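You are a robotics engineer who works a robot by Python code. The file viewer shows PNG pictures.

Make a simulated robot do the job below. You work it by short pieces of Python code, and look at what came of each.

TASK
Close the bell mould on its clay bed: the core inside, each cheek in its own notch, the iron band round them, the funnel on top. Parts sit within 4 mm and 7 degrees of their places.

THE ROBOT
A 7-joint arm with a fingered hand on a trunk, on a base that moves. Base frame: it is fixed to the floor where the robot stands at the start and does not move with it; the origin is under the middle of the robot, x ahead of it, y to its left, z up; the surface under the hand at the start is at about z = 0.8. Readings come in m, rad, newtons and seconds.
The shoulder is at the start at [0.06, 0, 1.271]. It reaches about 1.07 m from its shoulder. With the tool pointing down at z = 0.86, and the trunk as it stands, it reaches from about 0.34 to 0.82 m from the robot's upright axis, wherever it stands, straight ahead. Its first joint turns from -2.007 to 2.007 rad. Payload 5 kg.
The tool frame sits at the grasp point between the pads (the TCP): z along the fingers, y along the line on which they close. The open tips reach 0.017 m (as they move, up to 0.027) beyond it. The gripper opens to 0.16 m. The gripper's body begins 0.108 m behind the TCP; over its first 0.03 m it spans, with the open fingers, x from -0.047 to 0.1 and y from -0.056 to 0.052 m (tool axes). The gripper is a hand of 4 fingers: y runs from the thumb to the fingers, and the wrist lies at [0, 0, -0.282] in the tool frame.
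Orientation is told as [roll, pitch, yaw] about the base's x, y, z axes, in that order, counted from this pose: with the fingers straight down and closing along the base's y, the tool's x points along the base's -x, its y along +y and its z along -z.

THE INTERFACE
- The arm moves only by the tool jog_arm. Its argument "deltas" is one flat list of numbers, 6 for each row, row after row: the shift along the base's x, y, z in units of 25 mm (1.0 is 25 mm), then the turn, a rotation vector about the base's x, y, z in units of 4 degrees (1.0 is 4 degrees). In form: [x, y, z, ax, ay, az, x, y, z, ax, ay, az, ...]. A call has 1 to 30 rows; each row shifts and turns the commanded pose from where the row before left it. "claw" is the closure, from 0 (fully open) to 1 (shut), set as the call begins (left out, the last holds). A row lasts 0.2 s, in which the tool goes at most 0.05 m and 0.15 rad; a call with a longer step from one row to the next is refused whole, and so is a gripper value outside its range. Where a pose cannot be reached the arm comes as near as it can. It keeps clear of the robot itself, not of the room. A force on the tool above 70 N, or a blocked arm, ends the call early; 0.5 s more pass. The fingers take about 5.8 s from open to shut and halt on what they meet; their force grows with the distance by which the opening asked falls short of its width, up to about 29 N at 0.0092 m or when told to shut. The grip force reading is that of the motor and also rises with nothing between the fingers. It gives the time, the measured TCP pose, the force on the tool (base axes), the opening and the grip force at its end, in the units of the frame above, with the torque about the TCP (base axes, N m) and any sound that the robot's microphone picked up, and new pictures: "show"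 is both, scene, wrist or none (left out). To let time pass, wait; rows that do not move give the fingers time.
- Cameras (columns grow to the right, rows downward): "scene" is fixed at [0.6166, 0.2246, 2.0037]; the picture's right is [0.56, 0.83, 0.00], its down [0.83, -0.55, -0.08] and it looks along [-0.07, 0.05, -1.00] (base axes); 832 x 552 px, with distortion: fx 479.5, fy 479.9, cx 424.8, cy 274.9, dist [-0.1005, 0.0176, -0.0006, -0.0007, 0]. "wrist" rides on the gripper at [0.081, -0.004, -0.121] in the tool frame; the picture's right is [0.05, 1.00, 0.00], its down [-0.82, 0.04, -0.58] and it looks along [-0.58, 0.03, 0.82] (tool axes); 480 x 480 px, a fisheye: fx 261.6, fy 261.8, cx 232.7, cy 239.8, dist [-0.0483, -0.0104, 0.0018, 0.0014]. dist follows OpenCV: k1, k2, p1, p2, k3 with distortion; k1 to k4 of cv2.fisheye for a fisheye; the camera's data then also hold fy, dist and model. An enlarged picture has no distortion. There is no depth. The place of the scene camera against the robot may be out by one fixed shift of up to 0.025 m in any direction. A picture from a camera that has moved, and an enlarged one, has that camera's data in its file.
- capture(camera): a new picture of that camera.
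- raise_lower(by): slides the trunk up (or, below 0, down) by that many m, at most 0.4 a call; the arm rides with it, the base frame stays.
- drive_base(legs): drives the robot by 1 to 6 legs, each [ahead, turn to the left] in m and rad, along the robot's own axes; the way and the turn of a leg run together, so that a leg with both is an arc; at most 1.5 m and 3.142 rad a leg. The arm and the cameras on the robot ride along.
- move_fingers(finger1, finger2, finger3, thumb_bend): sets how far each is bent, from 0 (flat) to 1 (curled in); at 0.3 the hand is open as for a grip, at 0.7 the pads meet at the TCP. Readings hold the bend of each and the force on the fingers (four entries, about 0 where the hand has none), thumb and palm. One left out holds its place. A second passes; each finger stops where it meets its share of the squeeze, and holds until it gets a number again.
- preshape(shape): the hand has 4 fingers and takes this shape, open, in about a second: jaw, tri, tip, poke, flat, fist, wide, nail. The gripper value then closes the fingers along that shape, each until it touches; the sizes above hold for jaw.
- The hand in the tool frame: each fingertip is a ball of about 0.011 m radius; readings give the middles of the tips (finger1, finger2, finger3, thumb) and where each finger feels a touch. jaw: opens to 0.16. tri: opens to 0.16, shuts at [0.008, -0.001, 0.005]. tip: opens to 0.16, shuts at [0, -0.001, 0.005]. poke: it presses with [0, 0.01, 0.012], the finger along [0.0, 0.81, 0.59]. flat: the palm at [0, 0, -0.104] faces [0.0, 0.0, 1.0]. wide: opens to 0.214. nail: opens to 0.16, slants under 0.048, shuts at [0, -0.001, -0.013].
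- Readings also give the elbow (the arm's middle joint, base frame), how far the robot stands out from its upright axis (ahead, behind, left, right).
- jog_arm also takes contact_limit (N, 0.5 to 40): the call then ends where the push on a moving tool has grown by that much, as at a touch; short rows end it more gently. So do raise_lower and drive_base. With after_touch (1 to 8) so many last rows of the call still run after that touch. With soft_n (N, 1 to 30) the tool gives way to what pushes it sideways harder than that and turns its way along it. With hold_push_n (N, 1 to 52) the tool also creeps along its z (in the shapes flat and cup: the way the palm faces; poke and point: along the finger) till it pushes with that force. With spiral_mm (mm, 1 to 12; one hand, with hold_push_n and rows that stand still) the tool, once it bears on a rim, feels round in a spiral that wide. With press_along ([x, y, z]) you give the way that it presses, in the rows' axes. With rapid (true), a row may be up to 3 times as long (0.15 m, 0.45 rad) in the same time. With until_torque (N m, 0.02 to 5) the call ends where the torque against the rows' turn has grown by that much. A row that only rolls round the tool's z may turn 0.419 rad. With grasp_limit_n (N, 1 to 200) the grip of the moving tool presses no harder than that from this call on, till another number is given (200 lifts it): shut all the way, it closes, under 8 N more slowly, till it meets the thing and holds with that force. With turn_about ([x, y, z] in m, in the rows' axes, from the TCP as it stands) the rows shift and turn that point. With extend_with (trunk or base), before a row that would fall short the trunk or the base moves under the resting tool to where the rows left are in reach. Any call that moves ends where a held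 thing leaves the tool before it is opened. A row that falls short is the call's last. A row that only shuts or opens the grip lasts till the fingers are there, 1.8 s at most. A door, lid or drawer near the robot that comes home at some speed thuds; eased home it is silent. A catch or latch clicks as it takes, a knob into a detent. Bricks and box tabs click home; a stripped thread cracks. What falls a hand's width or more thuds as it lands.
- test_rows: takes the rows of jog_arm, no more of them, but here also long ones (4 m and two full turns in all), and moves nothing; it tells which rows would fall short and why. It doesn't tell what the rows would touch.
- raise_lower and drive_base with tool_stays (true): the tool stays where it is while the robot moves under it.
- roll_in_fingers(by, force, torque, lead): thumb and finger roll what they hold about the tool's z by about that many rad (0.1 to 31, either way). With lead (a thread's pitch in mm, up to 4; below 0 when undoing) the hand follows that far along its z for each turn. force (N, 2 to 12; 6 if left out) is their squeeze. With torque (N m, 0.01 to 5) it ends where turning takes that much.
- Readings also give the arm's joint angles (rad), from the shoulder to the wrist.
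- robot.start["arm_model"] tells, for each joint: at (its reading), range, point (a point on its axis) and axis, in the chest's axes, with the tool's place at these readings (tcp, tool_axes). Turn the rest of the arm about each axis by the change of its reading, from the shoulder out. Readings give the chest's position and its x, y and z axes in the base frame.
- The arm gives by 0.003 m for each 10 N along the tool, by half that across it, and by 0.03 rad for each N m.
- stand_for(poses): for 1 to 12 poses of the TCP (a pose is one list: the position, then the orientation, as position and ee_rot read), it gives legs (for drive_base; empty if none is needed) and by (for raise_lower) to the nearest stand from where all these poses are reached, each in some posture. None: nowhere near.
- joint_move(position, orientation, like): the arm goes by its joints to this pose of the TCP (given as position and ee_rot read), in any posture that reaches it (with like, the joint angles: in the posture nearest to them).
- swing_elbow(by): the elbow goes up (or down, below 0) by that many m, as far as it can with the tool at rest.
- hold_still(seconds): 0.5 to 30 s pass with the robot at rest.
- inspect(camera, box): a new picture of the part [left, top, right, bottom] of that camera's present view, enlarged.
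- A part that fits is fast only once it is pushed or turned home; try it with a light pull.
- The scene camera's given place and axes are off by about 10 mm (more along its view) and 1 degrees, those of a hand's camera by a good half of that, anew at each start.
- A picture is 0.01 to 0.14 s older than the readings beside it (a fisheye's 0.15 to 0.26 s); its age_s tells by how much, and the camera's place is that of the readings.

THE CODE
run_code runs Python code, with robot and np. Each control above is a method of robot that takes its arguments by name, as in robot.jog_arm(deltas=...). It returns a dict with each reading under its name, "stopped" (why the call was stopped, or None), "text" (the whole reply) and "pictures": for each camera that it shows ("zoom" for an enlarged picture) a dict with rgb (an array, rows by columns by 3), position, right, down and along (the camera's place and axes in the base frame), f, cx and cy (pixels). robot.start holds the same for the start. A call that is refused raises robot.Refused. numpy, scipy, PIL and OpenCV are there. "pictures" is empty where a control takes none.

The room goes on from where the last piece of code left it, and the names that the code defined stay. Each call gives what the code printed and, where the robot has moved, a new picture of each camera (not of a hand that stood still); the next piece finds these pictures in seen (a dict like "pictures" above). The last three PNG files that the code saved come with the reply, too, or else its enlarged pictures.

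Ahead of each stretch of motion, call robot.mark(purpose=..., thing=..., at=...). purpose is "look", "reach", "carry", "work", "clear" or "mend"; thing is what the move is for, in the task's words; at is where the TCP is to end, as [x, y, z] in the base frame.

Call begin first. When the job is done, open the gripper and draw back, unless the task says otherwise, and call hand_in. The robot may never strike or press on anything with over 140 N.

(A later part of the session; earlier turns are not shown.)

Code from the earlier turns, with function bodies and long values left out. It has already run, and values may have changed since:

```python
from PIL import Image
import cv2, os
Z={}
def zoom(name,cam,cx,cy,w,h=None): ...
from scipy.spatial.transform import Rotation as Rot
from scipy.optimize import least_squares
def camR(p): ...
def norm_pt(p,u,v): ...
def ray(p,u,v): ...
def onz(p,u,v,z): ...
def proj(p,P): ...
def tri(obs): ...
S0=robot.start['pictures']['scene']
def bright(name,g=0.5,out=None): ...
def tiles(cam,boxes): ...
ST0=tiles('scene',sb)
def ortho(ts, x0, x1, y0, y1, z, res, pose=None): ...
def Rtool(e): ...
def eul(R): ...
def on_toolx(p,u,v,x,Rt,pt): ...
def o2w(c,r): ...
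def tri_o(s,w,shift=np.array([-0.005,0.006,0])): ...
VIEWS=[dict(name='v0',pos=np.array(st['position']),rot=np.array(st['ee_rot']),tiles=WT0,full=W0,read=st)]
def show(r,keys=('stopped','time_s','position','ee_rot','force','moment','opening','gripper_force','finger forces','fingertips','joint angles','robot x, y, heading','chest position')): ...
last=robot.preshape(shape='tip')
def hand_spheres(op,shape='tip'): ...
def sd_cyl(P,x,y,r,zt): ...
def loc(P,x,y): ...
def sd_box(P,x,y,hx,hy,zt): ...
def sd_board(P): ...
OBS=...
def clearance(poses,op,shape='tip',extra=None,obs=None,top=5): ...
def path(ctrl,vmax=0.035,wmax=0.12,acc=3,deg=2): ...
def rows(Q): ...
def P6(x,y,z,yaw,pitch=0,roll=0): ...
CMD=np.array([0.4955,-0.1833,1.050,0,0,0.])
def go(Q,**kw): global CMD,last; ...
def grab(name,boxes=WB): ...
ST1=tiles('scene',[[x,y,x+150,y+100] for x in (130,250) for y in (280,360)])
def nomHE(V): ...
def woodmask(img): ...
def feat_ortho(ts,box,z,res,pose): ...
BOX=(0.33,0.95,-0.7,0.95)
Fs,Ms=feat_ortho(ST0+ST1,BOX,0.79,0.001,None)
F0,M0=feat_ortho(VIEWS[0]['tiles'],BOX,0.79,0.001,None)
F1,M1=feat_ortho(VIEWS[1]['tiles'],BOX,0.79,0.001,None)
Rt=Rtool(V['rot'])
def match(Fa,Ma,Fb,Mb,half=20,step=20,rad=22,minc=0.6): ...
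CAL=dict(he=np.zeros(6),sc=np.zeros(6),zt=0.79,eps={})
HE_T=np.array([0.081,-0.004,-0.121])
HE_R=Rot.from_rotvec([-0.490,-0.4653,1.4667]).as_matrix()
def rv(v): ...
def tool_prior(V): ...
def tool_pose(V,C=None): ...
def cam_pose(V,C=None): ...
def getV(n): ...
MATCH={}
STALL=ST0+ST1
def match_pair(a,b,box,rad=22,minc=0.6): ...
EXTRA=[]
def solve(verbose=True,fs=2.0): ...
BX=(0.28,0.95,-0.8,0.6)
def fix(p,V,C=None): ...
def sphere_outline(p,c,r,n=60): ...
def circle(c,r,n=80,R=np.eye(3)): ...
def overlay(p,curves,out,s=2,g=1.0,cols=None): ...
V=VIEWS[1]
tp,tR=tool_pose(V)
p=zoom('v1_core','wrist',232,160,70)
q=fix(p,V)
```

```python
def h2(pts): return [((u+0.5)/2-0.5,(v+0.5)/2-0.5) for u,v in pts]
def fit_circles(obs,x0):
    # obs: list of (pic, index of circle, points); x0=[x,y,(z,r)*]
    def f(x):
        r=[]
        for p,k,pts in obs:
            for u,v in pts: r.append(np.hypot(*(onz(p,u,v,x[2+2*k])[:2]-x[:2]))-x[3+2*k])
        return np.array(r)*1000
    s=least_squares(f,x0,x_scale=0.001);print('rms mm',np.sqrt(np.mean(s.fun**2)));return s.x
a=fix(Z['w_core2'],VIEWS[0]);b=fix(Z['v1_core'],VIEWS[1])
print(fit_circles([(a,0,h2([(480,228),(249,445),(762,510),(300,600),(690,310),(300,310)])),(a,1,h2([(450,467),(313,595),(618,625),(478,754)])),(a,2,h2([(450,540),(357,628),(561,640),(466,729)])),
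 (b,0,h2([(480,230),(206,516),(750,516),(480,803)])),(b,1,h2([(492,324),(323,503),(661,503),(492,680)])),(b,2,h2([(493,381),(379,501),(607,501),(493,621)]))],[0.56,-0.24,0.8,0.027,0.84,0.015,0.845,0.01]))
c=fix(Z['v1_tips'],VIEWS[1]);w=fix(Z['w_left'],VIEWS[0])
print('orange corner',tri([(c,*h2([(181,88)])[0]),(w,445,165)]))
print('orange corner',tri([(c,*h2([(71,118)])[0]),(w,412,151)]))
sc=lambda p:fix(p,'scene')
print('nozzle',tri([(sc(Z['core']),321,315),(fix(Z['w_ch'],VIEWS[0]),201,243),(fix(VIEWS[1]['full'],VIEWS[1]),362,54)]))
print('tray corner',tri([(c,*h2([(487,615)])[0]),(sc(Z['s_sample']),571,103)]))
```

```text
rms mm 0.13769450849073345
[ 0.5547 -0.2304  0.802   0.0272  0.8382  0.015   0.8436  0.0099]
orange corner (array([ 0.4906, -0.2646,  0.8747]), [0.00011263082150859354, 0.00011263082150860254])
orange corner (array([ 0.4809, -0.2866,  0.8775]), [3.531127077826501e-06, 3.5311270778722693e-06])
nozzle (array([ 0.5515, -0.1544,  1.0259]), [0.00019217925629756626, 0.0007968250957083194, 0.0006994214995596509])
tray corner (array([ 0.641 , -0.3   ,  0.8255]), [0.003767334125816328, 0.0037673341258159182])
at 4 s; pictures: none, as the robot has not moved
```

```python
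def hand_spheres(op,shape='tip'):
    S=[]
    def seg(a,b,r0,r1,n=6):
        for t in np.linspace(0,1,n): S.append(list(np.array(a)*(1-t)+np.array(b)*t)+[r0*(1-t)+r1*t])
    yt=op/2+0.011
    def fing(x):
        pip=(x,0.052+0.15*(yt-0.041),-0.061);dip=(x,0.043+0.55*(yt-0.041),-0.026)
        seg((x,0.036,-0.105),pip,0.014,0.014);seg(pip,dip,0.014,0.013);seg(dip,(x,yt,0.006),0.013,0.011)
    fing(0)
    pip=(0,-0.069-0.06*(yt-0.041),-0.06);dip=(0,-0.052-0.7*(yt-0.041),-0.026)
    seg((0,-0.04,-0.105),pip,0.016,0.016);seg(pip,dip,0.016,0.014);seg(dip,(0,-yt,0.0045),0.014,0.012)
    for x in (0.03,-0.03):
        if shape=='tip': seg((x,0.036,-0.105),(x,0.085,-0.0425),0.015,0.013,8);seg((x,0.085,-0.0425),(x,0.124,-0.0137),0.013,0.011,6)
        else: fing(x)
    for x in np.linspace(-0.03,0.03,4):
        for y in np.linspace(-0.036,0.033,4):
            for z in (-0.122,-0.147): S.append([x,y,z,0.021])
    S.append([0.089,-0.001,-0.132,0.02]);seg((0.04,0,-0.15),(0.085,0,-0.14),0.015,0.015,4)
    S.append([-0.058,0,-0.152,0.022])
    seg((0,0,-0.18),(0,0,-0.235),0.04,0.056,3);S.append([0,0,-0.282,0.08])
    return np.array(S)
OBS.update({'torch':lambda P:sd_cyl(P,0.552,-0.154,0.018,1.03),'cup':lambda P:sd_cyl(P,0.552,-0.153,0.024,0.85),
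'orange2':lambda P:sd_cyl(P,0.464,-0.266,0.03,0.878),'tray':lambda P:sd_box(P,0.70,-0.25,0.055,0.067,0.826),
'rod':lambda P:sd_cyl(P,0.455,-0.52,0.006,1.05),'sample':lambda P:sd_cyl(P,0.782,-0.41,0.07,1.1)})
TIP=np.array([0,0,0.005])
def at_tip(x,y,z,yaw,pitch=0,roll=0):
    q=P6(x,y,z,yaw,pitch,roll);q[:3]-=Rtool(q[3:])@TIP;return q
G=at_tip(0.5547,-0.2304,0.832,-42,20);print(G,clearance([G],0.05))
Q=path([CMD,at_tip(0.56,-0.238,0.91,-42,20),at_tip(0.5547,-0.2304,0.868,-42,20)],vmax=0.03)
print(clearance(Q,0.06))
robot.mark(purpose='reach',thing='core',at=G[:3].tolist())
go(Q,claw=0.69)
V=grab('v2')
BX=(0.33,0.85,-0.5,0.05)
for rad in (12,5):
    match_pair('v2','scene',BX,rad);match_pair('v2','v1',BX,rad);match_pair('v2','v0',BX,rad);solve(rad==5)
p=zoom('v2_tips','wrist',232,215,170)
def tipcurves(q,V):
    tp,tR=tool_pose(V);f=V['read']['fingertips']
    return [sphere_outline(q,tp+tR@np.array(c),0.011) for c in ([0,f[1][1],0.006],[0,f[3][1],0.0043])]
q=fix(p,V)
overlay(q,tipcurves(q,V),'a.png',g=0.55);
```

```text
[ 0.556  -0.2315  0.8367  0.      0.3491 -0.733 ] [('tray', (0.0106, 0, [-0.03, 0.116, -0.019])), ('torch', (0.0184, 0, [0.03, 0.071, -0.06])), ('orange2', (0.0215, 0, [0.0, -0.057, -0.04])), ('cup', (0.022, 0, [0.0, 0.036, 0.006])), ('sample', (0.0419, 0, [0.0, 0.0, -0.282]))]
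[('torch', (0.0184, 7, [0.03, 0.071, -0.06])), ('orange2', (0.0208, 7, [0.0, -0.045, -0.008])), ('cup', (0.0248, 7, [0.0, 0.041, 0.006])), ('tray', (0.0418, 7, [-0.03, 0.124, -0.014])), ('sample', (0.0422, 0, [-0.058, 0.0, -0.152]))]
CMD [ 0.556  -0.2315  0.8727] [  0.  20. -42.] err mm [-1.8709 -0.9557 -0.0985] rot err deg [-0.0467  0.2691 -0.2629]
stopped None
time_s 5.5
position [0.5541, -0.2325, 0.8726]
ee_rot [-0.004, 0.352, -0.739]
force [0.2, -0.2, -0.7]
moment [0.02, 0.0, 0.01]
opening 0.0487
gripper_force 0.1
finger forces [0.0, 0.0, 0.0, 0.1, 0.0, 0.1]
fingertips [[0.0296, 0.1249, -0.0147], [-0.0003, 0.0348, 0.0052], [-0.0303, 0.1207, -0.011], [-0.0003, -0.0358, 0.0035]]
joint angles [0.478, 1.08, -0.003, 1.377, -0.229, 1.204, -1.716]
robot x, y, heading [0.002, -0.0002, -0.001]
chest position [-0.0002, 0.0004, 1.2698]
EXTRA joints allow a turn about the tool's z of [5.934, -1.571]
v2 scene 62 median shift [ 0.6839 -0.0861]
v2 v1 59 median shift [0.6777 0.2386]
v2 v0 66 median shift [0.7134 0.2868]
v2 scene 67 median shift [-0.0131 -0.2011]
v2 v1 63 median shift [ 0.0122 -0.0518]
v2 v0 65 median shift [ 0.0203 -0.0758]
he [  3.4629   6.4412  -2.7245 -16.3457   8.4774  -0.8272] +- [1.0602 1.8897 3.5073 1.0641 0.8484 3.3717]
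sc [ -7.308  -13.9561 -14.351   18.1586   3.285  -10.3429] +- [2.795  3.1184 5.293  1.0736 1.2979 3.446 ]
zt 0.7998342767152075 0.003677022920285977
v0 [-0.11  0.06 -0.15  1.4  -0.52 -2.48]
v1 [-0.09 -0.27 -0.11  0.66  0.88  4.15]
v2 [ 0.21  0.22  0.27 -0.24 -0.25 -1.5 ]
{('v0', 'scene'): (356, 0.6), ('v1', 'scene'): (202, 0.52), ('v0', 'v1'): (143, 0.53), ('v2', 'scene'): (67, 0.47), ('v2', 'v1'): (63, 0.53), ('v2', 'v0'): (65, 0.51)}
v2_tips 2.51 times; it has an f, cx and cy of its own (480, 480, 3) 655.6 242.0 314.2
at 6 s; pictures: scene, wrist, v2_tips.png, a.png
```

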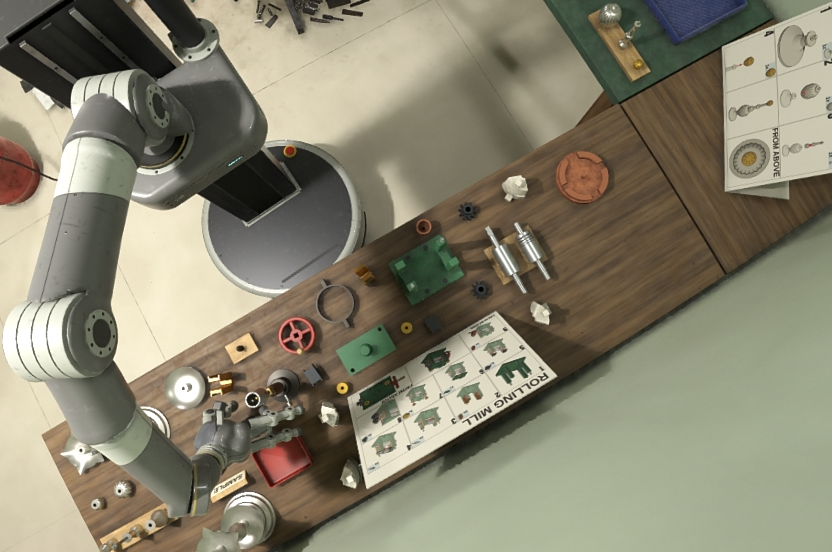

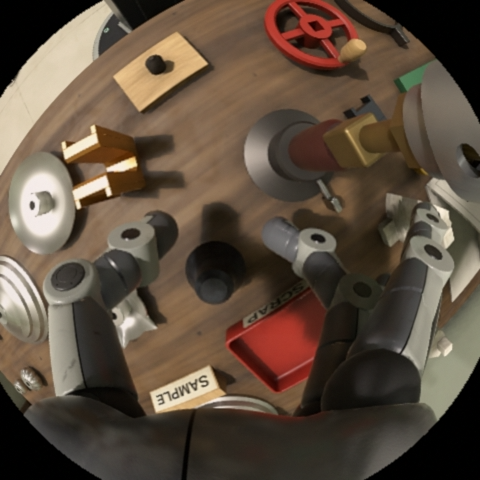

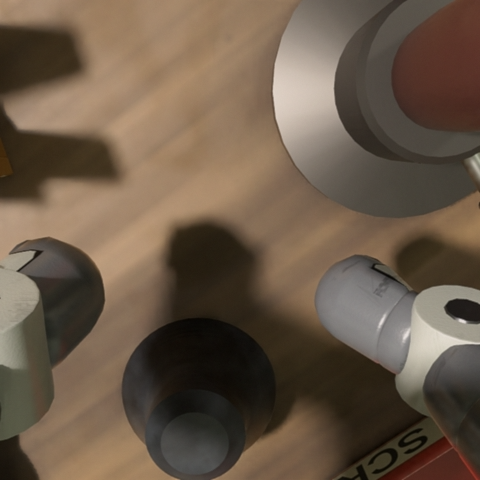

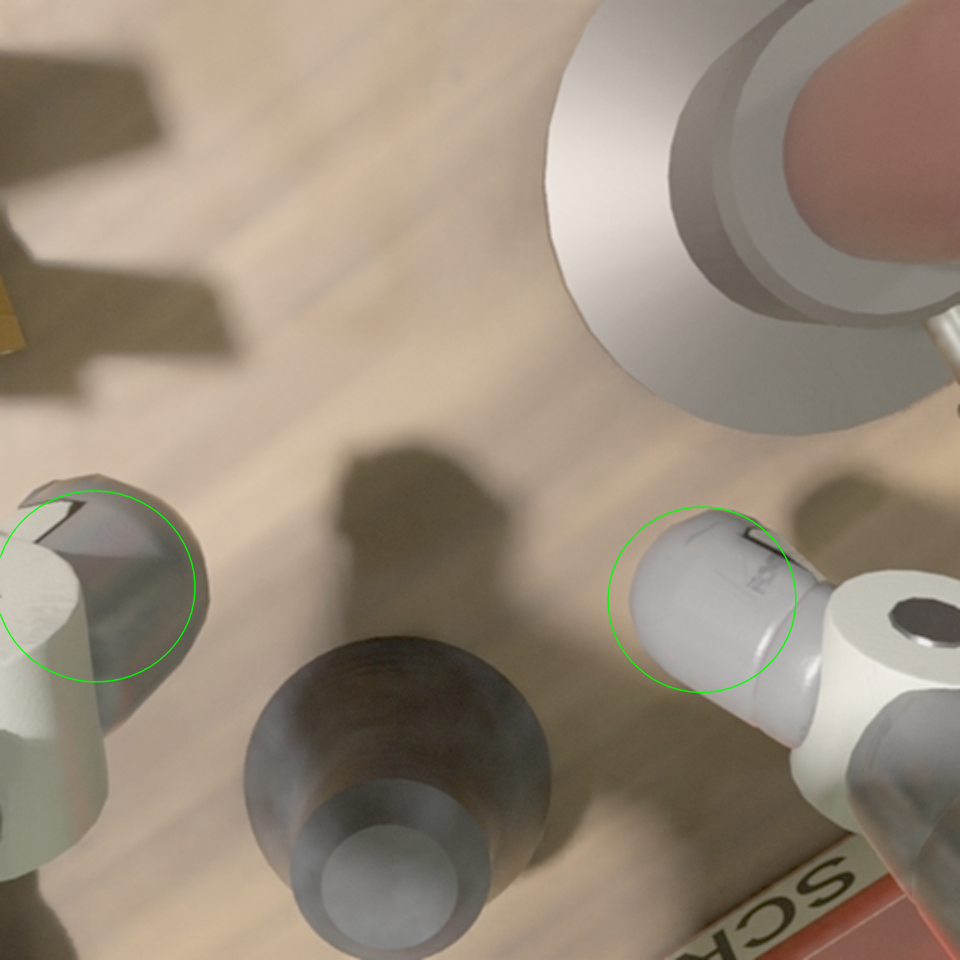

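```python
TIPOBS=[]
def add_tip(p,V,thumb,finger):
    f=V['read']['fingertips'];op=V['read']['opening'];mid=(f[1][1]+f[3][1])/2*0.5-0.0002;h=(op+0.022)/2
    for uv in h2(finger): n=norm_pt(p,*uv);TIPOBS.append((n/np.linalg.norm(n),np.array([0,mid+h,0.006]),0.0102))
    for uv in h2(thumb): n=norm_pt(p,*uv);TIPOBS.append((n/np.linalg.norm(n),np.array([0,mid-h,0.0042]),0.0118))
add_tip(Z['v2_tips'],VIEWS[2],[(209,592),(97,474)],[(630,595),(720,509)])
add_tip(Z['v1_tips'],VIEWS[1],[(224,540),(135,449)],[(638,552),(715,479)])
def tipres(C):
    o=HE_T+C['he'][:3];R=rv(C['he'][3:])@HE_R
    return np.array([(np.linalg.norm(np.cross(c-o,R@n))-r)/0.0008 for n,c,r in TIPOBS])
EXTRA[:]=[tipres]
def tool_prior(V):
    R1=Rtool(V['rot']);R2=camR(V['full'])@HE_R.T
    ps=[V['pos'],V['full']['position']-R2@HE_T];Rs=[R1,R2]
    if 'cmd' in V and V['read']['stopped'] is None and np.linalg.norm(V['cmd'][:3]-V['pos'])<0.003: ps.append(V['cmd'][:3]);Rs.append(Rtool(V['cmd'][3:]))
    return np.mean(ps,0),Rot.from_matrix(np.array(Rs)).mean().as_matrix()
SIG=np.r_[[0.0006]*3,[0.002]*3]
for V in VIEWS: V.pop('prior',None);V['sig']=SIG
solve();print(tipres(CAL))
def cmp(V):
    p,R=tool_pose(V);R2=camR(V['full'])@HE_R.T
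    for n,pp,RR in [('read',V['pos'],Rtool(V['rot'])),('camd',V['full']['position']-R2@HE_T,R2)]+([('cmd',V['cmd'][:3],Rtool(V['cmd'][3:]))] if 'cmd' in V else []):
        print(V['name'],n,((pp-p)*1000).round(2),(Rot.from_matrix(RR@R.T).as_rotvec()*1000).round(1))
for V in VIEWS: cmp(V)
a=fix(Z['w_core2'],VIEWS[0]);b=fix(Z['v1_core'],VIEWS[1]);c=fix(Z['v2_tips'],VIEWS[2])
CORE=fit_circles([(a,0,h2([(480,228),(249,445),(762,510),(300,600),(690,310),(300,310)])),(a,1,h2([(450,467),(313,595),(618,625),(478,754)])),(a,2,h2([(450,540),(357,628),(561,640),(466,729)])),
 (b,0,h2([(480,230),(206,516),(750,516),(480,803)])),(b,1,h2([(492,324),(323,503),(661,503),(492,680)])),(b,2,h2([(493,381),(379,501),(607,501),(493,621)])),
 (c,0,h2([(397,636),(245,778),(551,782)])),(c,1,h2([(393,778),(292,868),(491,870)])),(c,2,h2([(390,825),(322,886),(458,888),(390,948)]))],[0.56,-0.24,0.8,0.027,0.84,0.015,0.845,0.01]);print(CORE)
```

```text
he [  3.3806   5.2772  -3.9076 -15.5869   8.0745  -1.2525] +- [0.7637 0.4872 1.4123 1.4565 1.2435 3.7199]
sc [ -7.8669 -15.3258 -13.6344  18.1889   3.3441  -9.1258] +- [2.4995 2.1689 4.1793 1.0823 1.3023 3.819 ]
zt 0.8011113404680218 0.0016831926520391245
v0 [-0.28  0.   -0.27  2.18 -0.12 -1.69]
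v1 [ 0.21 -0.13 -0.19  0.46  0.45  4.2 ]
v2 [ 0.08  0.14  0.47 -0.25  0.38 -2.46]
{('v0', 'scene'): (356, 0.6), ('v1', 'scene'): (202, 0.52), ('v0', 'v1'): (143, 0.53), ('v2', 'scene'): (67, 0.51), ('v2', 'v1'): (63, 0.54), ('v2', 'v0'): (65, 0.52)}
[-0.8443 -0.1077 -0.5429  0.61    0.4198 -0.3395  0.3925  0.0424]
v0 read [ 0.36 -0.36  0.12] [-2.9  0.2  2.4]
v0 camd [0.2  0.36 0.42] [-1.5  0.   1. ]
v1 read [-1.28  1.35  0.09] [-1.2 -1.2 -5.7]
v1 camd [ 0.63 -1.02  0.08] [-1.8 -0.5 -3.9]
v1 cmd [0.02 0.05 0.39] [ 1.6  0.4 -3. ]
v2 read [-0.98 -0.77 -0.85] [0.4 2.6 0.8]
v2 camd [-0.15  0.15  0.18] [-0.9 -1.6  1.2]
v2 cmd [ 0.89  0.19 -0.75] [ 1.2 -2.1  5.4]
rms mm 7.407196538688305
[ 0.5388 -0.2107  0.9047  0.034   0.9386  0.0291  0.943   0.029 ]
at 6 s; pictures: none, as the robot has not moved
```

```python
def fit_circles(obs,x0,fixed={}):
    x0=np.array(x0,float)
    def f(dx):
        x=x0+dx/1000;r=[]
        for p,k,pts in obs:
            for u,v in pts: r.append(np.hypot(*(onz(p,u,v,x[2+2*k])[:2]-x[:2]))-x[3+2*k])
        for k,v in fixed.items(): r.append((x[k]-v)*10)
        return np.array(r)*1000
    s=least_squares(f,np.zeros(len(x0)));print('rms mm',np.sqrt(np.mean(s.fun**2)));return x0+s.x/1000
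CORE=fit_circles([(a,0,h2([(480,228),(249,445),(762,510),(300,600),(690,310),(300,310)])),(a,1,h2([(450,467),(313,595),(618,625),(478,754)])),(a,2,h2([(450,540),(357,628),(561,640),(466,729)])),
 (b,0,h2([(480,230),(206,516),(750,516),(480,803)])),(b,1,h2([(492,324),(323,503),(661,503),(492,680)])),(b,2,h2([(493,381),(379,501),(607,501),(493,621)])),
 (c,0,h2([(397,636),(245,778),(551,782)])),(c,1,h2([(393,778),(292,868),(491,870)])),(c,2,h2([(390,825),(322,886),(458,888),(390,948)]))],[0.5547,-0.2304,0.802,0.0272,0.8382,0.015,0.8436,0.0099]);print(CORE)
G=at_tip(CORE[0],CORE[1],CAL['zt']+0.031,-42,20);print(G,clearance([G],0.05))
```

```text
rms mm 7.407196528512145
[ 0.5388 -0.2107  0.9047  0.034   0.9386  0.0291  0.943   0.029 ]
[ 0.5401 -0.2119  0.8368  0.      0.3491 -0.733 ] [('torch', (-0.0033, 0, [0.03, 0.064, -0.069])), ('cup', (-0.0024, 0, [0.0, 0.036, 0.006])), ('orange2', (0.0023, 0, [0.0, -0.061, -0.046])), ('tray', (0.0233, 0, [-0.03, 0.108, -0.025])), ('sample', (0.0664, 0, [0.0, 0.0, -0.282]))]
at 6 s; pictures: none, as the robot has not moved
```

```python
for n,p_,uv in [('a',a,(459,634)),('b',b,(493,501)),('c',c,(390,887))]:
    print(n,p_['position'],onz(p_,*h2([uv])[0],0.843))
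print(onz(fix(VIEWS[2]['full'],VIEWS[2]),213,290,0.843))
overlay(c,[circle([0.5547,-0.2304,0.802],0.0272),circle([0.5547,-0.2304,0.8436],0.0099)],'a.png',g=0.55);
p=zoom('s_now','scene',265,410,130)
```

```text
a [ 0.411  -0.1825  1.1749] [ 0.5552 -0.2298  0.843 ]
b [ 0.5605 -0.2465  1.1308] [ 0.5556 -0.2301  0.843 ]
c [ 0.5292 -0.206   1.0197] [ 0.5896 -0.2672  0.843 ]
[ 0.5888 -0.2676  0.843 ]
s_now 5.92 times; it has an f, cx and cy of its own (550, 832, 3) 2840.1 1388.8 -543.4
at 6 s; pictures: a.png, s_now.png
```

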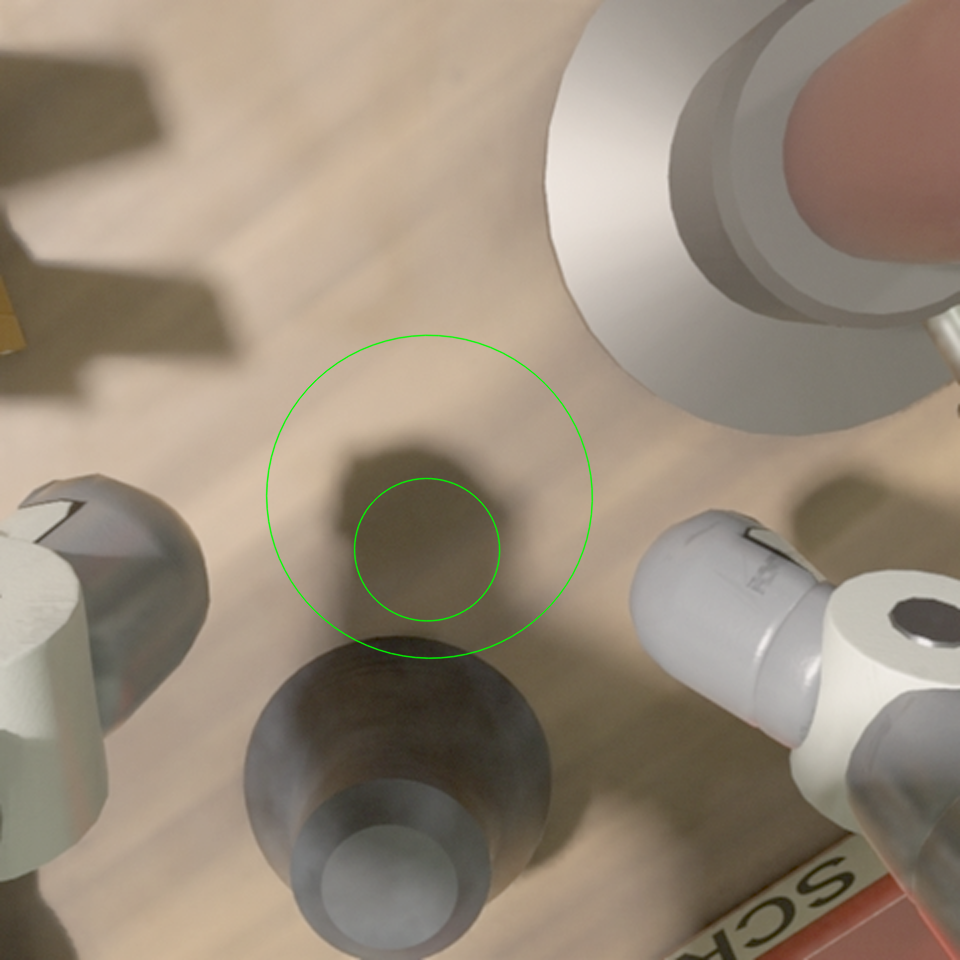

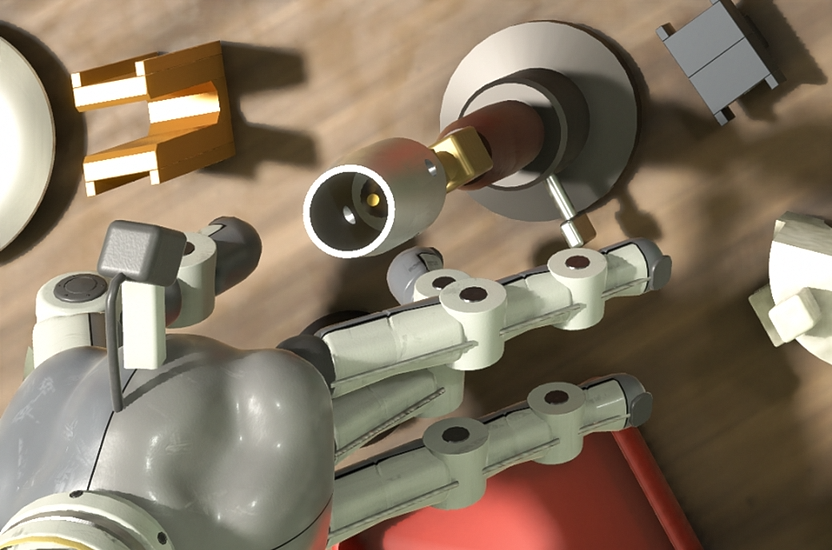

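```python
p=zoom('v2_core','wrist',215,273,90);c=fix(p,VIEWS[2])
c0=fix(Z['v2_tips'],VIEWS[2])
CORE=fit_circles([(c0,0,h2([(397,636),(245,778),(551,782)])),(c0,1,h2([(393,778),(292,868),(491,870)])),(c0,2,h2([(390,825),(322,886),(458,888),(390,948)]))],[0.589,-0.267,0.802,0.0272,0.8382,0.015,0.8436,0.0099],fixed={3:0.0272,2:CAL['zt']});print(CORE)
overlay(c,[circle([*CORE[:2],CORE[2+2*k]],CORE[3+2*k]) for k in range(3)],'a.png',g=0.5)
for yaw in (-55,-48,-42,-35,-28):
    for pit in (0,5,10,15):
        print(yaw,pit,[(k,v[0]) for k,v in clearance([at_tip(CORE[0],CORE[1],0.832,yaw,pit)],0.05,top=3)])
```

```text
v2_core 5.05 times; it has an f, cx and cy of its own (480, 480, 3) 1321.6 336.0 60.9
rms mm 0.059697709240498775
[ 0.5899 -0.2674  0.8011  0.0272  0.8369  0.015   0.8424  0.0099]
-55 0 [('torch', 0.0054), ('tray', 0.0137), ('orange2', 0.0381)]
-55 5 [('tray', 0.011), ('torch', 0.0136), ('orange2', 0.0427)]
-55 10 [('tray', 0.0082), ('torch', 0.0237), ('sample', 0.0435)]
-55 15 [('tray', 0.0053), ('sample', 0.0208), ('torch', 0.0351)]
-48 0 [('tray', 0.0137), ('torch', 0.0149), ('orange2', 0.0454)]
-48 5 [('tray', 0.011), ('torch', 0.0208), ('orange2', 0.0501)]
-48 10 [('tray', 0.0082), ('torch', 0.0289), ('sample', 0.0415)]
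-48 15 [('tray', 0.0053), ('sample', 0.0175), ('torch', 0.0386)]
-42 0 [('tray', 0.0137), ('torch', 0.0238), ('cup', 0.0493)]
-42 5 [('tray', 0.011), ('torch', 0.0279), ('cup', 0.0539)]
-42 10 [('tray', 0.0082), ('torch', 0.0342), ('sample', 0.0406)]
-42 15 [('tray', 0.0053), ('sample', 0.0159), ('torch', 0.0424)]
-35 0 [('tray', 0.0137), ('torch', 0.0345), ('cup', 0.039)]
-35 5 [('tray', 0.011), ('torch', 0.0368), ('cup', 0.0432)]
-35 10 [('tray', 0.0082), ('sample', 0.0403), ('torch', 0.0411)]
-35 15 [('tray', 0.0053), ('sample', 0.0154), ('torch', 0.0474)]
-28 0 [('tray', 0.0153), ('torch', 0.0256), ('cup', 0.0278)]
-28 5 [('tray', 0.0126), ('torch', 0.03), ('cup', 0.0317)]
-28 10 [('tray', 0.0098), ('torch', 0.0345), ('cup', 0.0351)]
-28 15 [('tray', 0.007), ('sample', 0.0166), ('cup', 0.0385)]
at 6 s; pictures: v2_core.png, a.png
```

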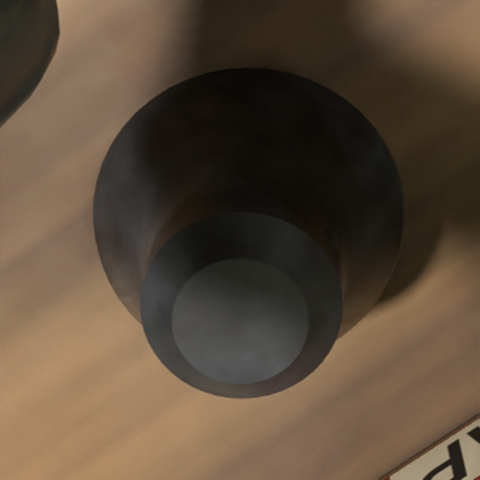

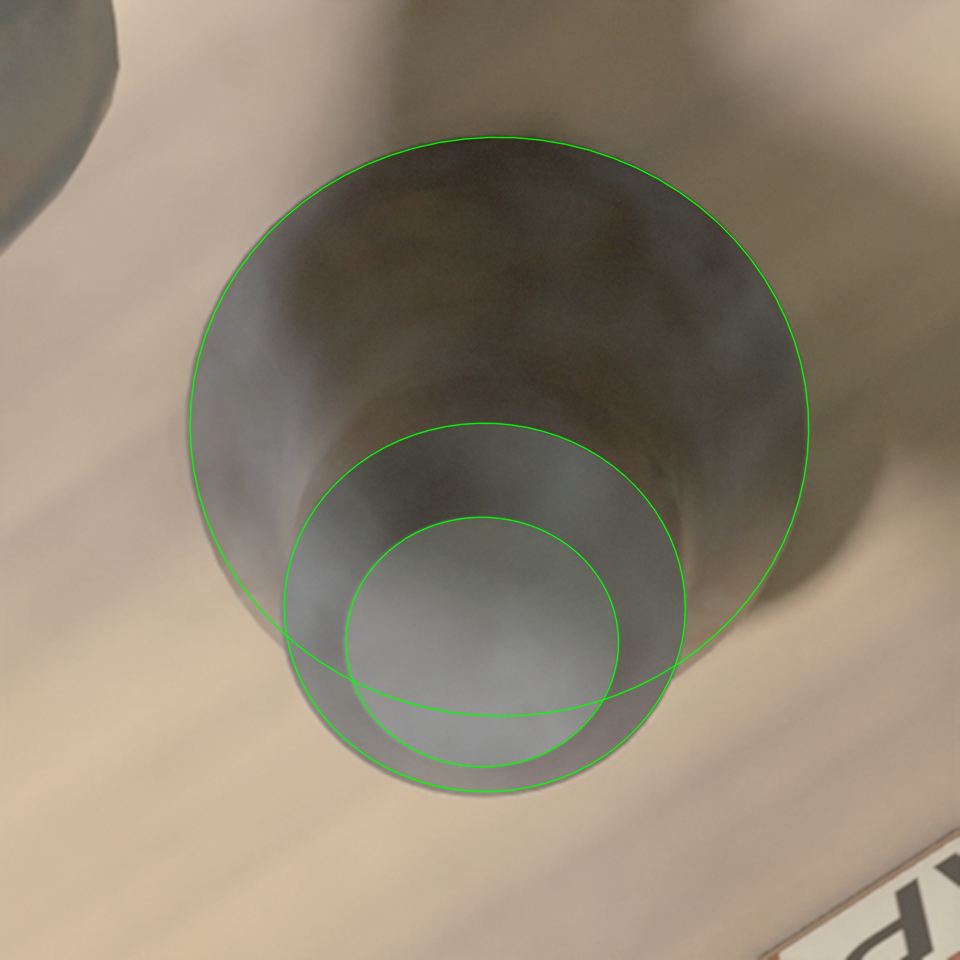

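```python
G=at_tip(CORE[0]+0.0004,CORE[1],0.831,-38,3)
Q=path([CMD,at_tip(CORE[0],CORE[1],0.868,-38,3),G],vmax=0.02,wmax=0.1)
print(clearance(Q,0.05))
robot.mark(purpose='reach',thing='core',at=G[:3].tolist())
go(Q)
V=grab('v3');V['sig']=SIG
BX=(0.38,0.85,-0.5,0.0)
for rad in (8,):
    match_pair('v3','scene',BX,rad);match_pair('v3','v1',BX,rad);match_pair('v3','v0',BX,rad);solve()
cmp(V)
p=zoom('v3_tips','wrist',232,215,150);q=fix(p,V)
overlay(q,tipcurves(q,V)+[circle([*CORE[:2],CORE[2+2*k]],CORE[3+2*k]) for k in range(3)],'a.png',g=0.55);
```

```text
[('tray', (0.0111, 6, [-0.03, 0.124, -0.014])), ('torch', (0.0184, 0, [0.03, 0.071, -0.06])), ('orange2', (0.0238, 0, [0.0, -0.041, -0.008])), ('cup', (0.0261, 0, [0.0, 0.036, 0.006])), ('sample', (0.0475, 0, [0.0, 0.0, -0.282]))]
CMD [ 0.5905 -0.2676  0.836 ] [  0.   3. -38.] err mm [ 0.4195  1.9998 -0.2931] rot err deg [0.2185 0.0941 0.1213]
stopped None
time_s 7.2
position [0.5909, -0.2656, 0.8357]
ee_rot [0.002, 0.056, -0.661]
force [1.3, 0.0, 0.3]
moment [-0.01, 0.02, -0.04]
opening 0.0487
gripper_force 0.1
finger forces [0.1, 0.0, 0.0, 0.0, 0.1, 0.0]
fingertips [[0.0296, 0.1249, -0.0147], [-0.0003, 0.0348, 0.0052], [-0.0303, 0.1207, -0.011], [-0.0003, -0.0358, 0.0035]]
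joint angles [0.464, 1.066, -0.01, 1.491, -0.157, 0.74, -1.6]
robot x, y, heading [0.002, -0.0002, -0.001]
chest position [0.0001, 0.0005, 1.2698]
EXTRA joints allow a turn about the tool's z of [5.585, -1.92]
v3 scene 33 median shift [-1.0319 -1.1792]
v3 v1 33 median shift [-0.8986 -0.908 ]
v3 v0 27 median shift [-0.8803 -1.2402]
he [  3.4464   5.1789  -4.2377 -15.5438   8.1851  -2.6143] +- [0.6966 0.4737 1.2709 1.2894 1.1221 3.4941]
sc [ -8.116  -14.0446 -11.1552  18.2478   3.2668  -7.5915] +- [2.3955 1.9003 3.413  1.0745 1.2851 3.5626]
zt 0.800524639109563 0.00145203900292583
v0 [-0.26  0.15 -0.23  2.24 -0.28 -1.51]
v1 [ 0.62  0.03 -0.26  0.12  0.53  4.44]
v2 [ 0.36  0.33  0.15 -0.35  0.4  -2.27]
v3 [-0.71 -0.5   0.36  0.58  0.04 -0.32]
{('v0', 'scene'): (356, 0.6), ('v1', 'scene'): (202, 0.51), ('v0', 'v1'): (143, 0.54), ('v2', 'scene'): (67, 0.5), ('v2', 'v1'): (63, 0.55), ('v2', 'v0'): (65, 0.52), ('v3', 'scene'): (33, 0.62), ('v3', 'v1'): (33, 0.47), ('v3', 'v0'): (27, 0.59)}
v3 read [ 1.13  1.94 -0.39] [1.2 0.9 0.9]
v3 camd [ 0.28 -0.38 -0.6 ] [-0.3 -0.2  1.2]
v3 cmd [ 0.71 -0.06 -0.1 ] [-2.6 -0.8 -1.2]
v3_tips 2.91 times; it has an f, cx and cy of its own (480, 480, 3) 762.3 242.2 322.9
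at 7 s; pictures: scene, wrist, v3_tips.png, a.png
```

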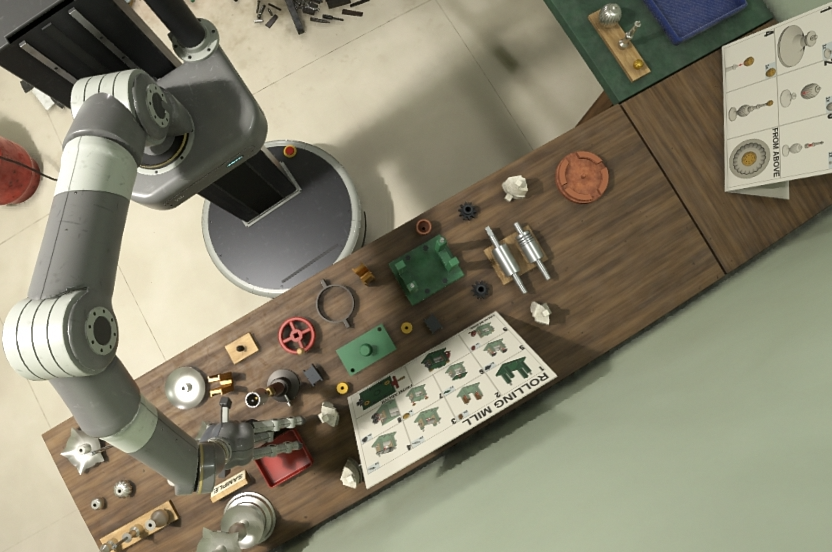

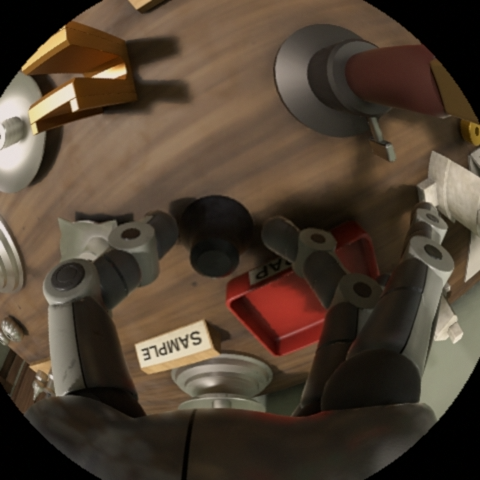

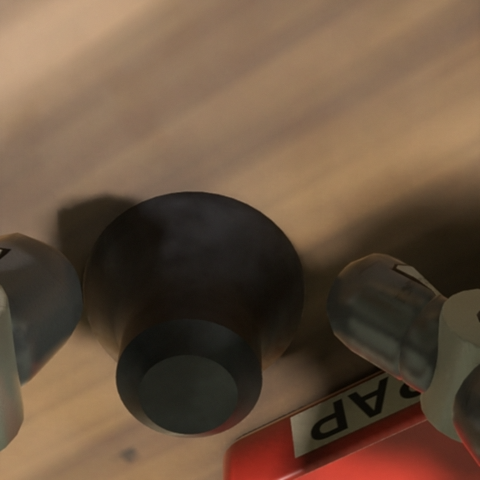

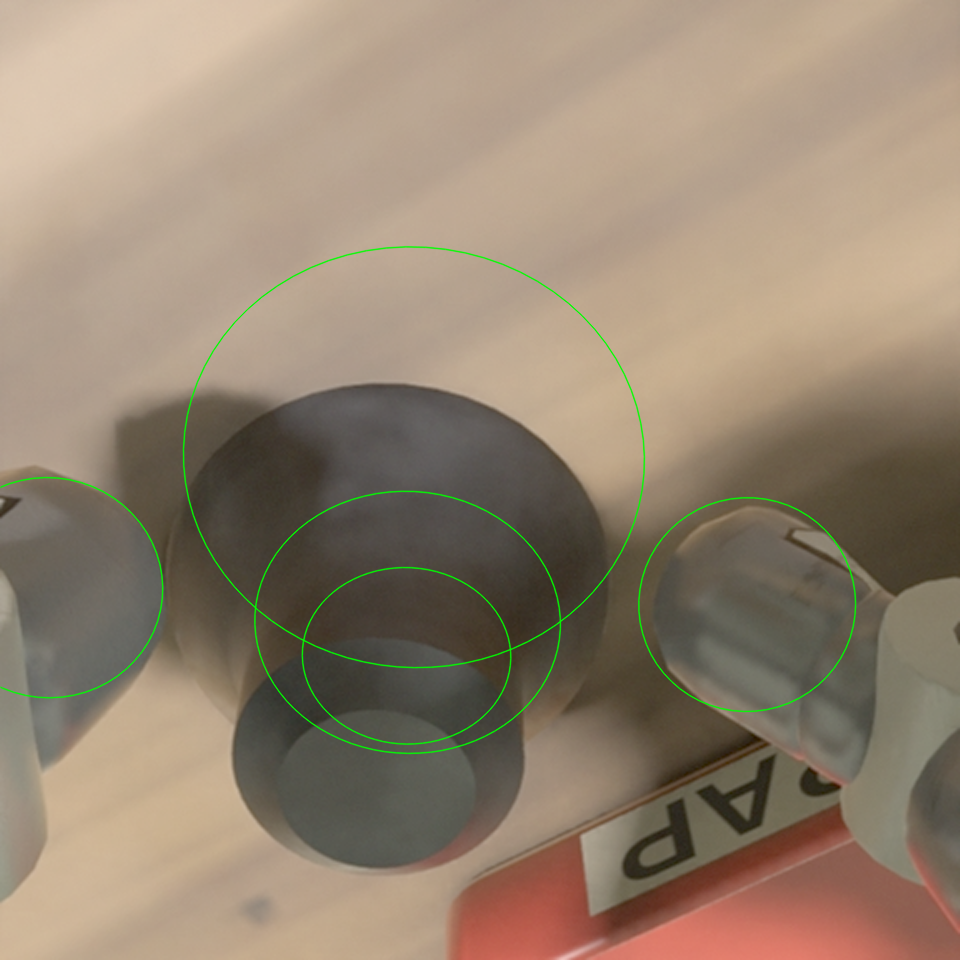

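```python
c0=fix(Z['v3_tips'],VIEWS[3])
CORE=fit_circles([(c0,0,h2([(385,383),(200,485),(585,500)])),(c0,1,h2([(378,638),(233,750),(524,762),(380,874)])),(c0,2,h2([(377,710),(278,785),(475,792),(378,867)]))],[0.60,-0.28,0.801,0.0272,0.837,0.015,0.8425,0.0099],fixed={3:0.0272,2:CAL['zt']});print(CORE)
G=at_tip(CORE[0]+0.0006,CORE[1],0.8305,-38,1)
Q=path([CMD,G],vmax=0.012,wmax=0.1)
print(clearance(Q,0.05))
if clearance(Q,0.05)[0][1][0]>0.004:
    robot.mark(purpose='reach',thing='core',at=G[:3].tolist())
    go(Q)
    V=grab('v4');V['sig']=SIG
    match_pair('v4','scene',BX,8);match_pair('v4','v1',BX,8);solve(False);cmp(V)
    p=zoom('v4_tips','wrist',232,215,150);q=fix(p,V)
    overlay(q,tipcurves(q,V)+[circle([*CORE[:2],CORE[2+2*k]],CORE[3+2*k]) for k in range(3)],'a.png',g=0.55);
```

```text
rms mm 0.20120175004185792
[ 0.6014 -0.2796  0.8005  0.0272  0.8364  0.0151  0.8414  0.01  ]
[('tray', (0.0099, 4, [0.0, 0.036, 0.006])), ('torch', (0.0313, 0, [0.089, -0.001, -0.132])), ('cup', (0.0461, 0, [0.03, 0.093, -0.037])), ('orange2', (0.0592, 0, [0.0, -0.061, -0.046])), ('sample', (0.0683, 4, [0.0, 0.0, -0.282]))]
CMD [ 0.6021 -0.2797  0.8355] [  0.   1. -38.] err mm [-0.0898  0.5924  0.6008] rot err deg [ 0.1296 -0.2065  0.181 ]
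stopped None
time_s 8.5
position [0.602, -0.2791, 0.8361]
ee_rot [0.004, 0.016, -0.66]
force [-0.1, -0.5, 1.0]
moment [0.01, -0.03, -0.02]
opening 0.0487
gripper_force 0.1
finger forces [0.0, 0.1, 0.1, 0.0, 0.1, 0.0]
fingertips [[0.0296, 0.1249, -0.0147], [-0.0003, 0.0348, 0.0052], [-0.0303, 0.1207, -0.011], [-0.0003, -0.0358, 0.0035]]
joint angles [0.469, 1.075, -0.012, 1.466, -0.154, 0.716, -1.595]
robot x, y, heading [0.002, -0.0002, -0.001]
chest position [-0.0004, 0.0006, 1.2698]
EXTRA joints allow a turn about the tool's z of [5.585, -1.92]
v4 scene 35 median shift [0.4438 1.059 ]
v4 v1 34 median shift [0.5633 1.0124]
v4 read [-0.57  0.54  0.87] [-1.3 -2.5  3. ]
v4 camd [-0.41 -0.74  1.51] [-1.3 -4.1  2.1]
v4 cmd [-0.48 -0.05  0.27] [-3.6  1.1 -0.2]
v4_tips 2.91 times; it has an f, cx and cy of its own (480, 480, 3) 762.3 242.2 322.9
at 8 s; pictures: scene, wrist, v4_tips.png, a.png
```

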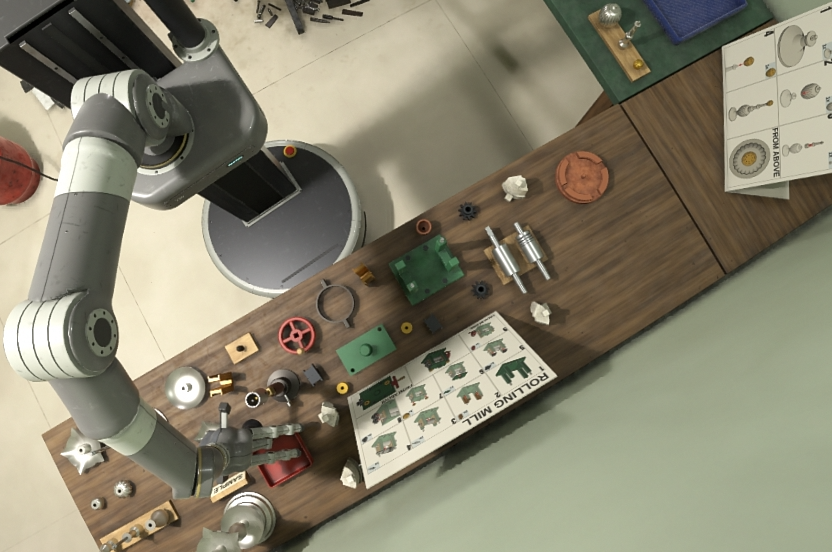

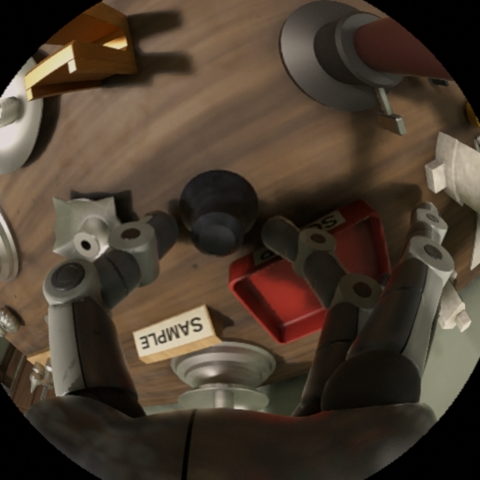

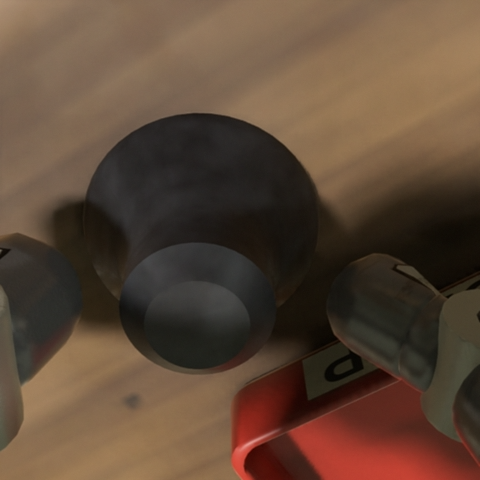

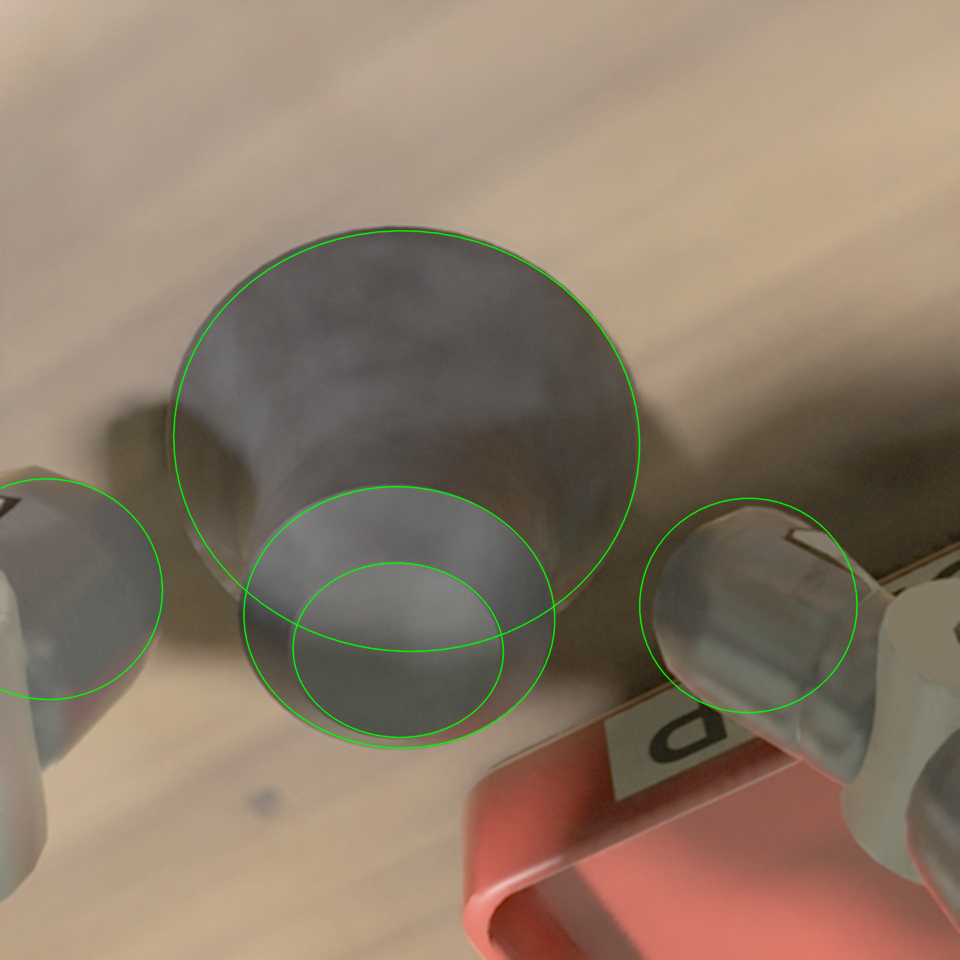

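```python
robot.mark(purpose='reach',thing='core',at=CMD[:3].tolist())
go([CMD,CMD],claw=1.0,grasp_limit_n=8)
print(last['text'])
p=zoom('v5_tips','wrist',232,215,150);q=fix(p,V)
overlay(q,[circle([*CORE[:2],CORE[2+2*k]],CORE[3+2*k]) for k in range(3)],'a.png',g=0.55);
```

```text
CMD [ 0.6021 -0.2797  0.8355] [  0.   1. -38.] err mm [-0.3898 -0.2076 -1.2992] rot err deg [ 0.2904 -0.1865  0.1787]
stopped None
time_s 10.4
position [0.6017, -0.2799, 0.8342]
ee_rot [0.006, 0.018, -0.66]
force [-0.8, 0.0, 0.8]
moment [0.02, 0.0, -0.02]
opening 0.0263
gripper_force 7.3
finger forces [0.0, 6.6, 0.1, 0.0, 7.2, 0.0]
fingertips [[0.0303, 0.1107, -0.0045], [-0.0004, 0.0225, 0.0053], [-0.0293, 0.1097, -0.0029], [-0.0008, -0.0266, 0.0039]]
joint angles [0.471, 1.077, -0.012, 1.464, -0.154, 0.714, -1.597]
robot x, y, heading [0.002, -0.0002, -0.001]
chest position [-0.0001, 0.0003, 1.2698]
EXTRA mean force [-0.36, -0.48, -0.14]
EXTRA touch [None, [0.0007, 0.0136, 0.0063], None, [0.0019, -0.0159, 0.0038]]
EXTRA joints allow a turn about the tool's z of [5.585, -1.92]
time_s: 10.4
position: [0.6017, -0.2799, 0.8342]
ee_rot: [0.006, 0.018, -0.66]
force: [-0.8, 0.0, 0.8]
mean force: [-0.36, -0.48, -0.14]
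moment: [0.02, 0.0, -0.02]
opening: 0.0263
gripper_force: 7.3
shape: tip
bend: [0.13, 0.64, 0.14, 0.63]
finger forces: [0.0, 6.6, 0.1, 0.0, 7.2, 0.0]
fingertips: [[0.0303, 0.1107, -0.0045], [-0.0004, 0.0225, 0.0053], [-0.0293, 0.1097, -0.0029], [-0.0008, -0.0266, 0.0039]]
touch: [-, [0.0007, 0.0136, 0.0063], -, [0.0019, -0.0159, 0.0038]]
joint angles: [0.471, 1.077, -0.012, 1.464, -0.154, 0.714, -1.597]
elbow: [0.381, -0.1637, 1.4203]
joints allow a turn about the tool's z of: [5.585, -1.92]
trunk travel left (down, up): [-0.88, 0.11]
robot x, y, heading: [0.002, -0.0002, -0.001]
stands out: [0.711, 0.302, 0.345, 0.353]
chest position: [-0.0001, 0.0003, 1.2698]
chest axes: [[1.0, 0.0, -0.0001], [0.0, 1.0, 0.0002], [0.0001, -0.0002, 1.0]]
v5_tips 2.91 times; it has an f, cx and cy of its own (480, 480, 3) 762.3 242.2 322.9
at 10 s; pictures: scene, wrist, v5_tips.png, a.png
```

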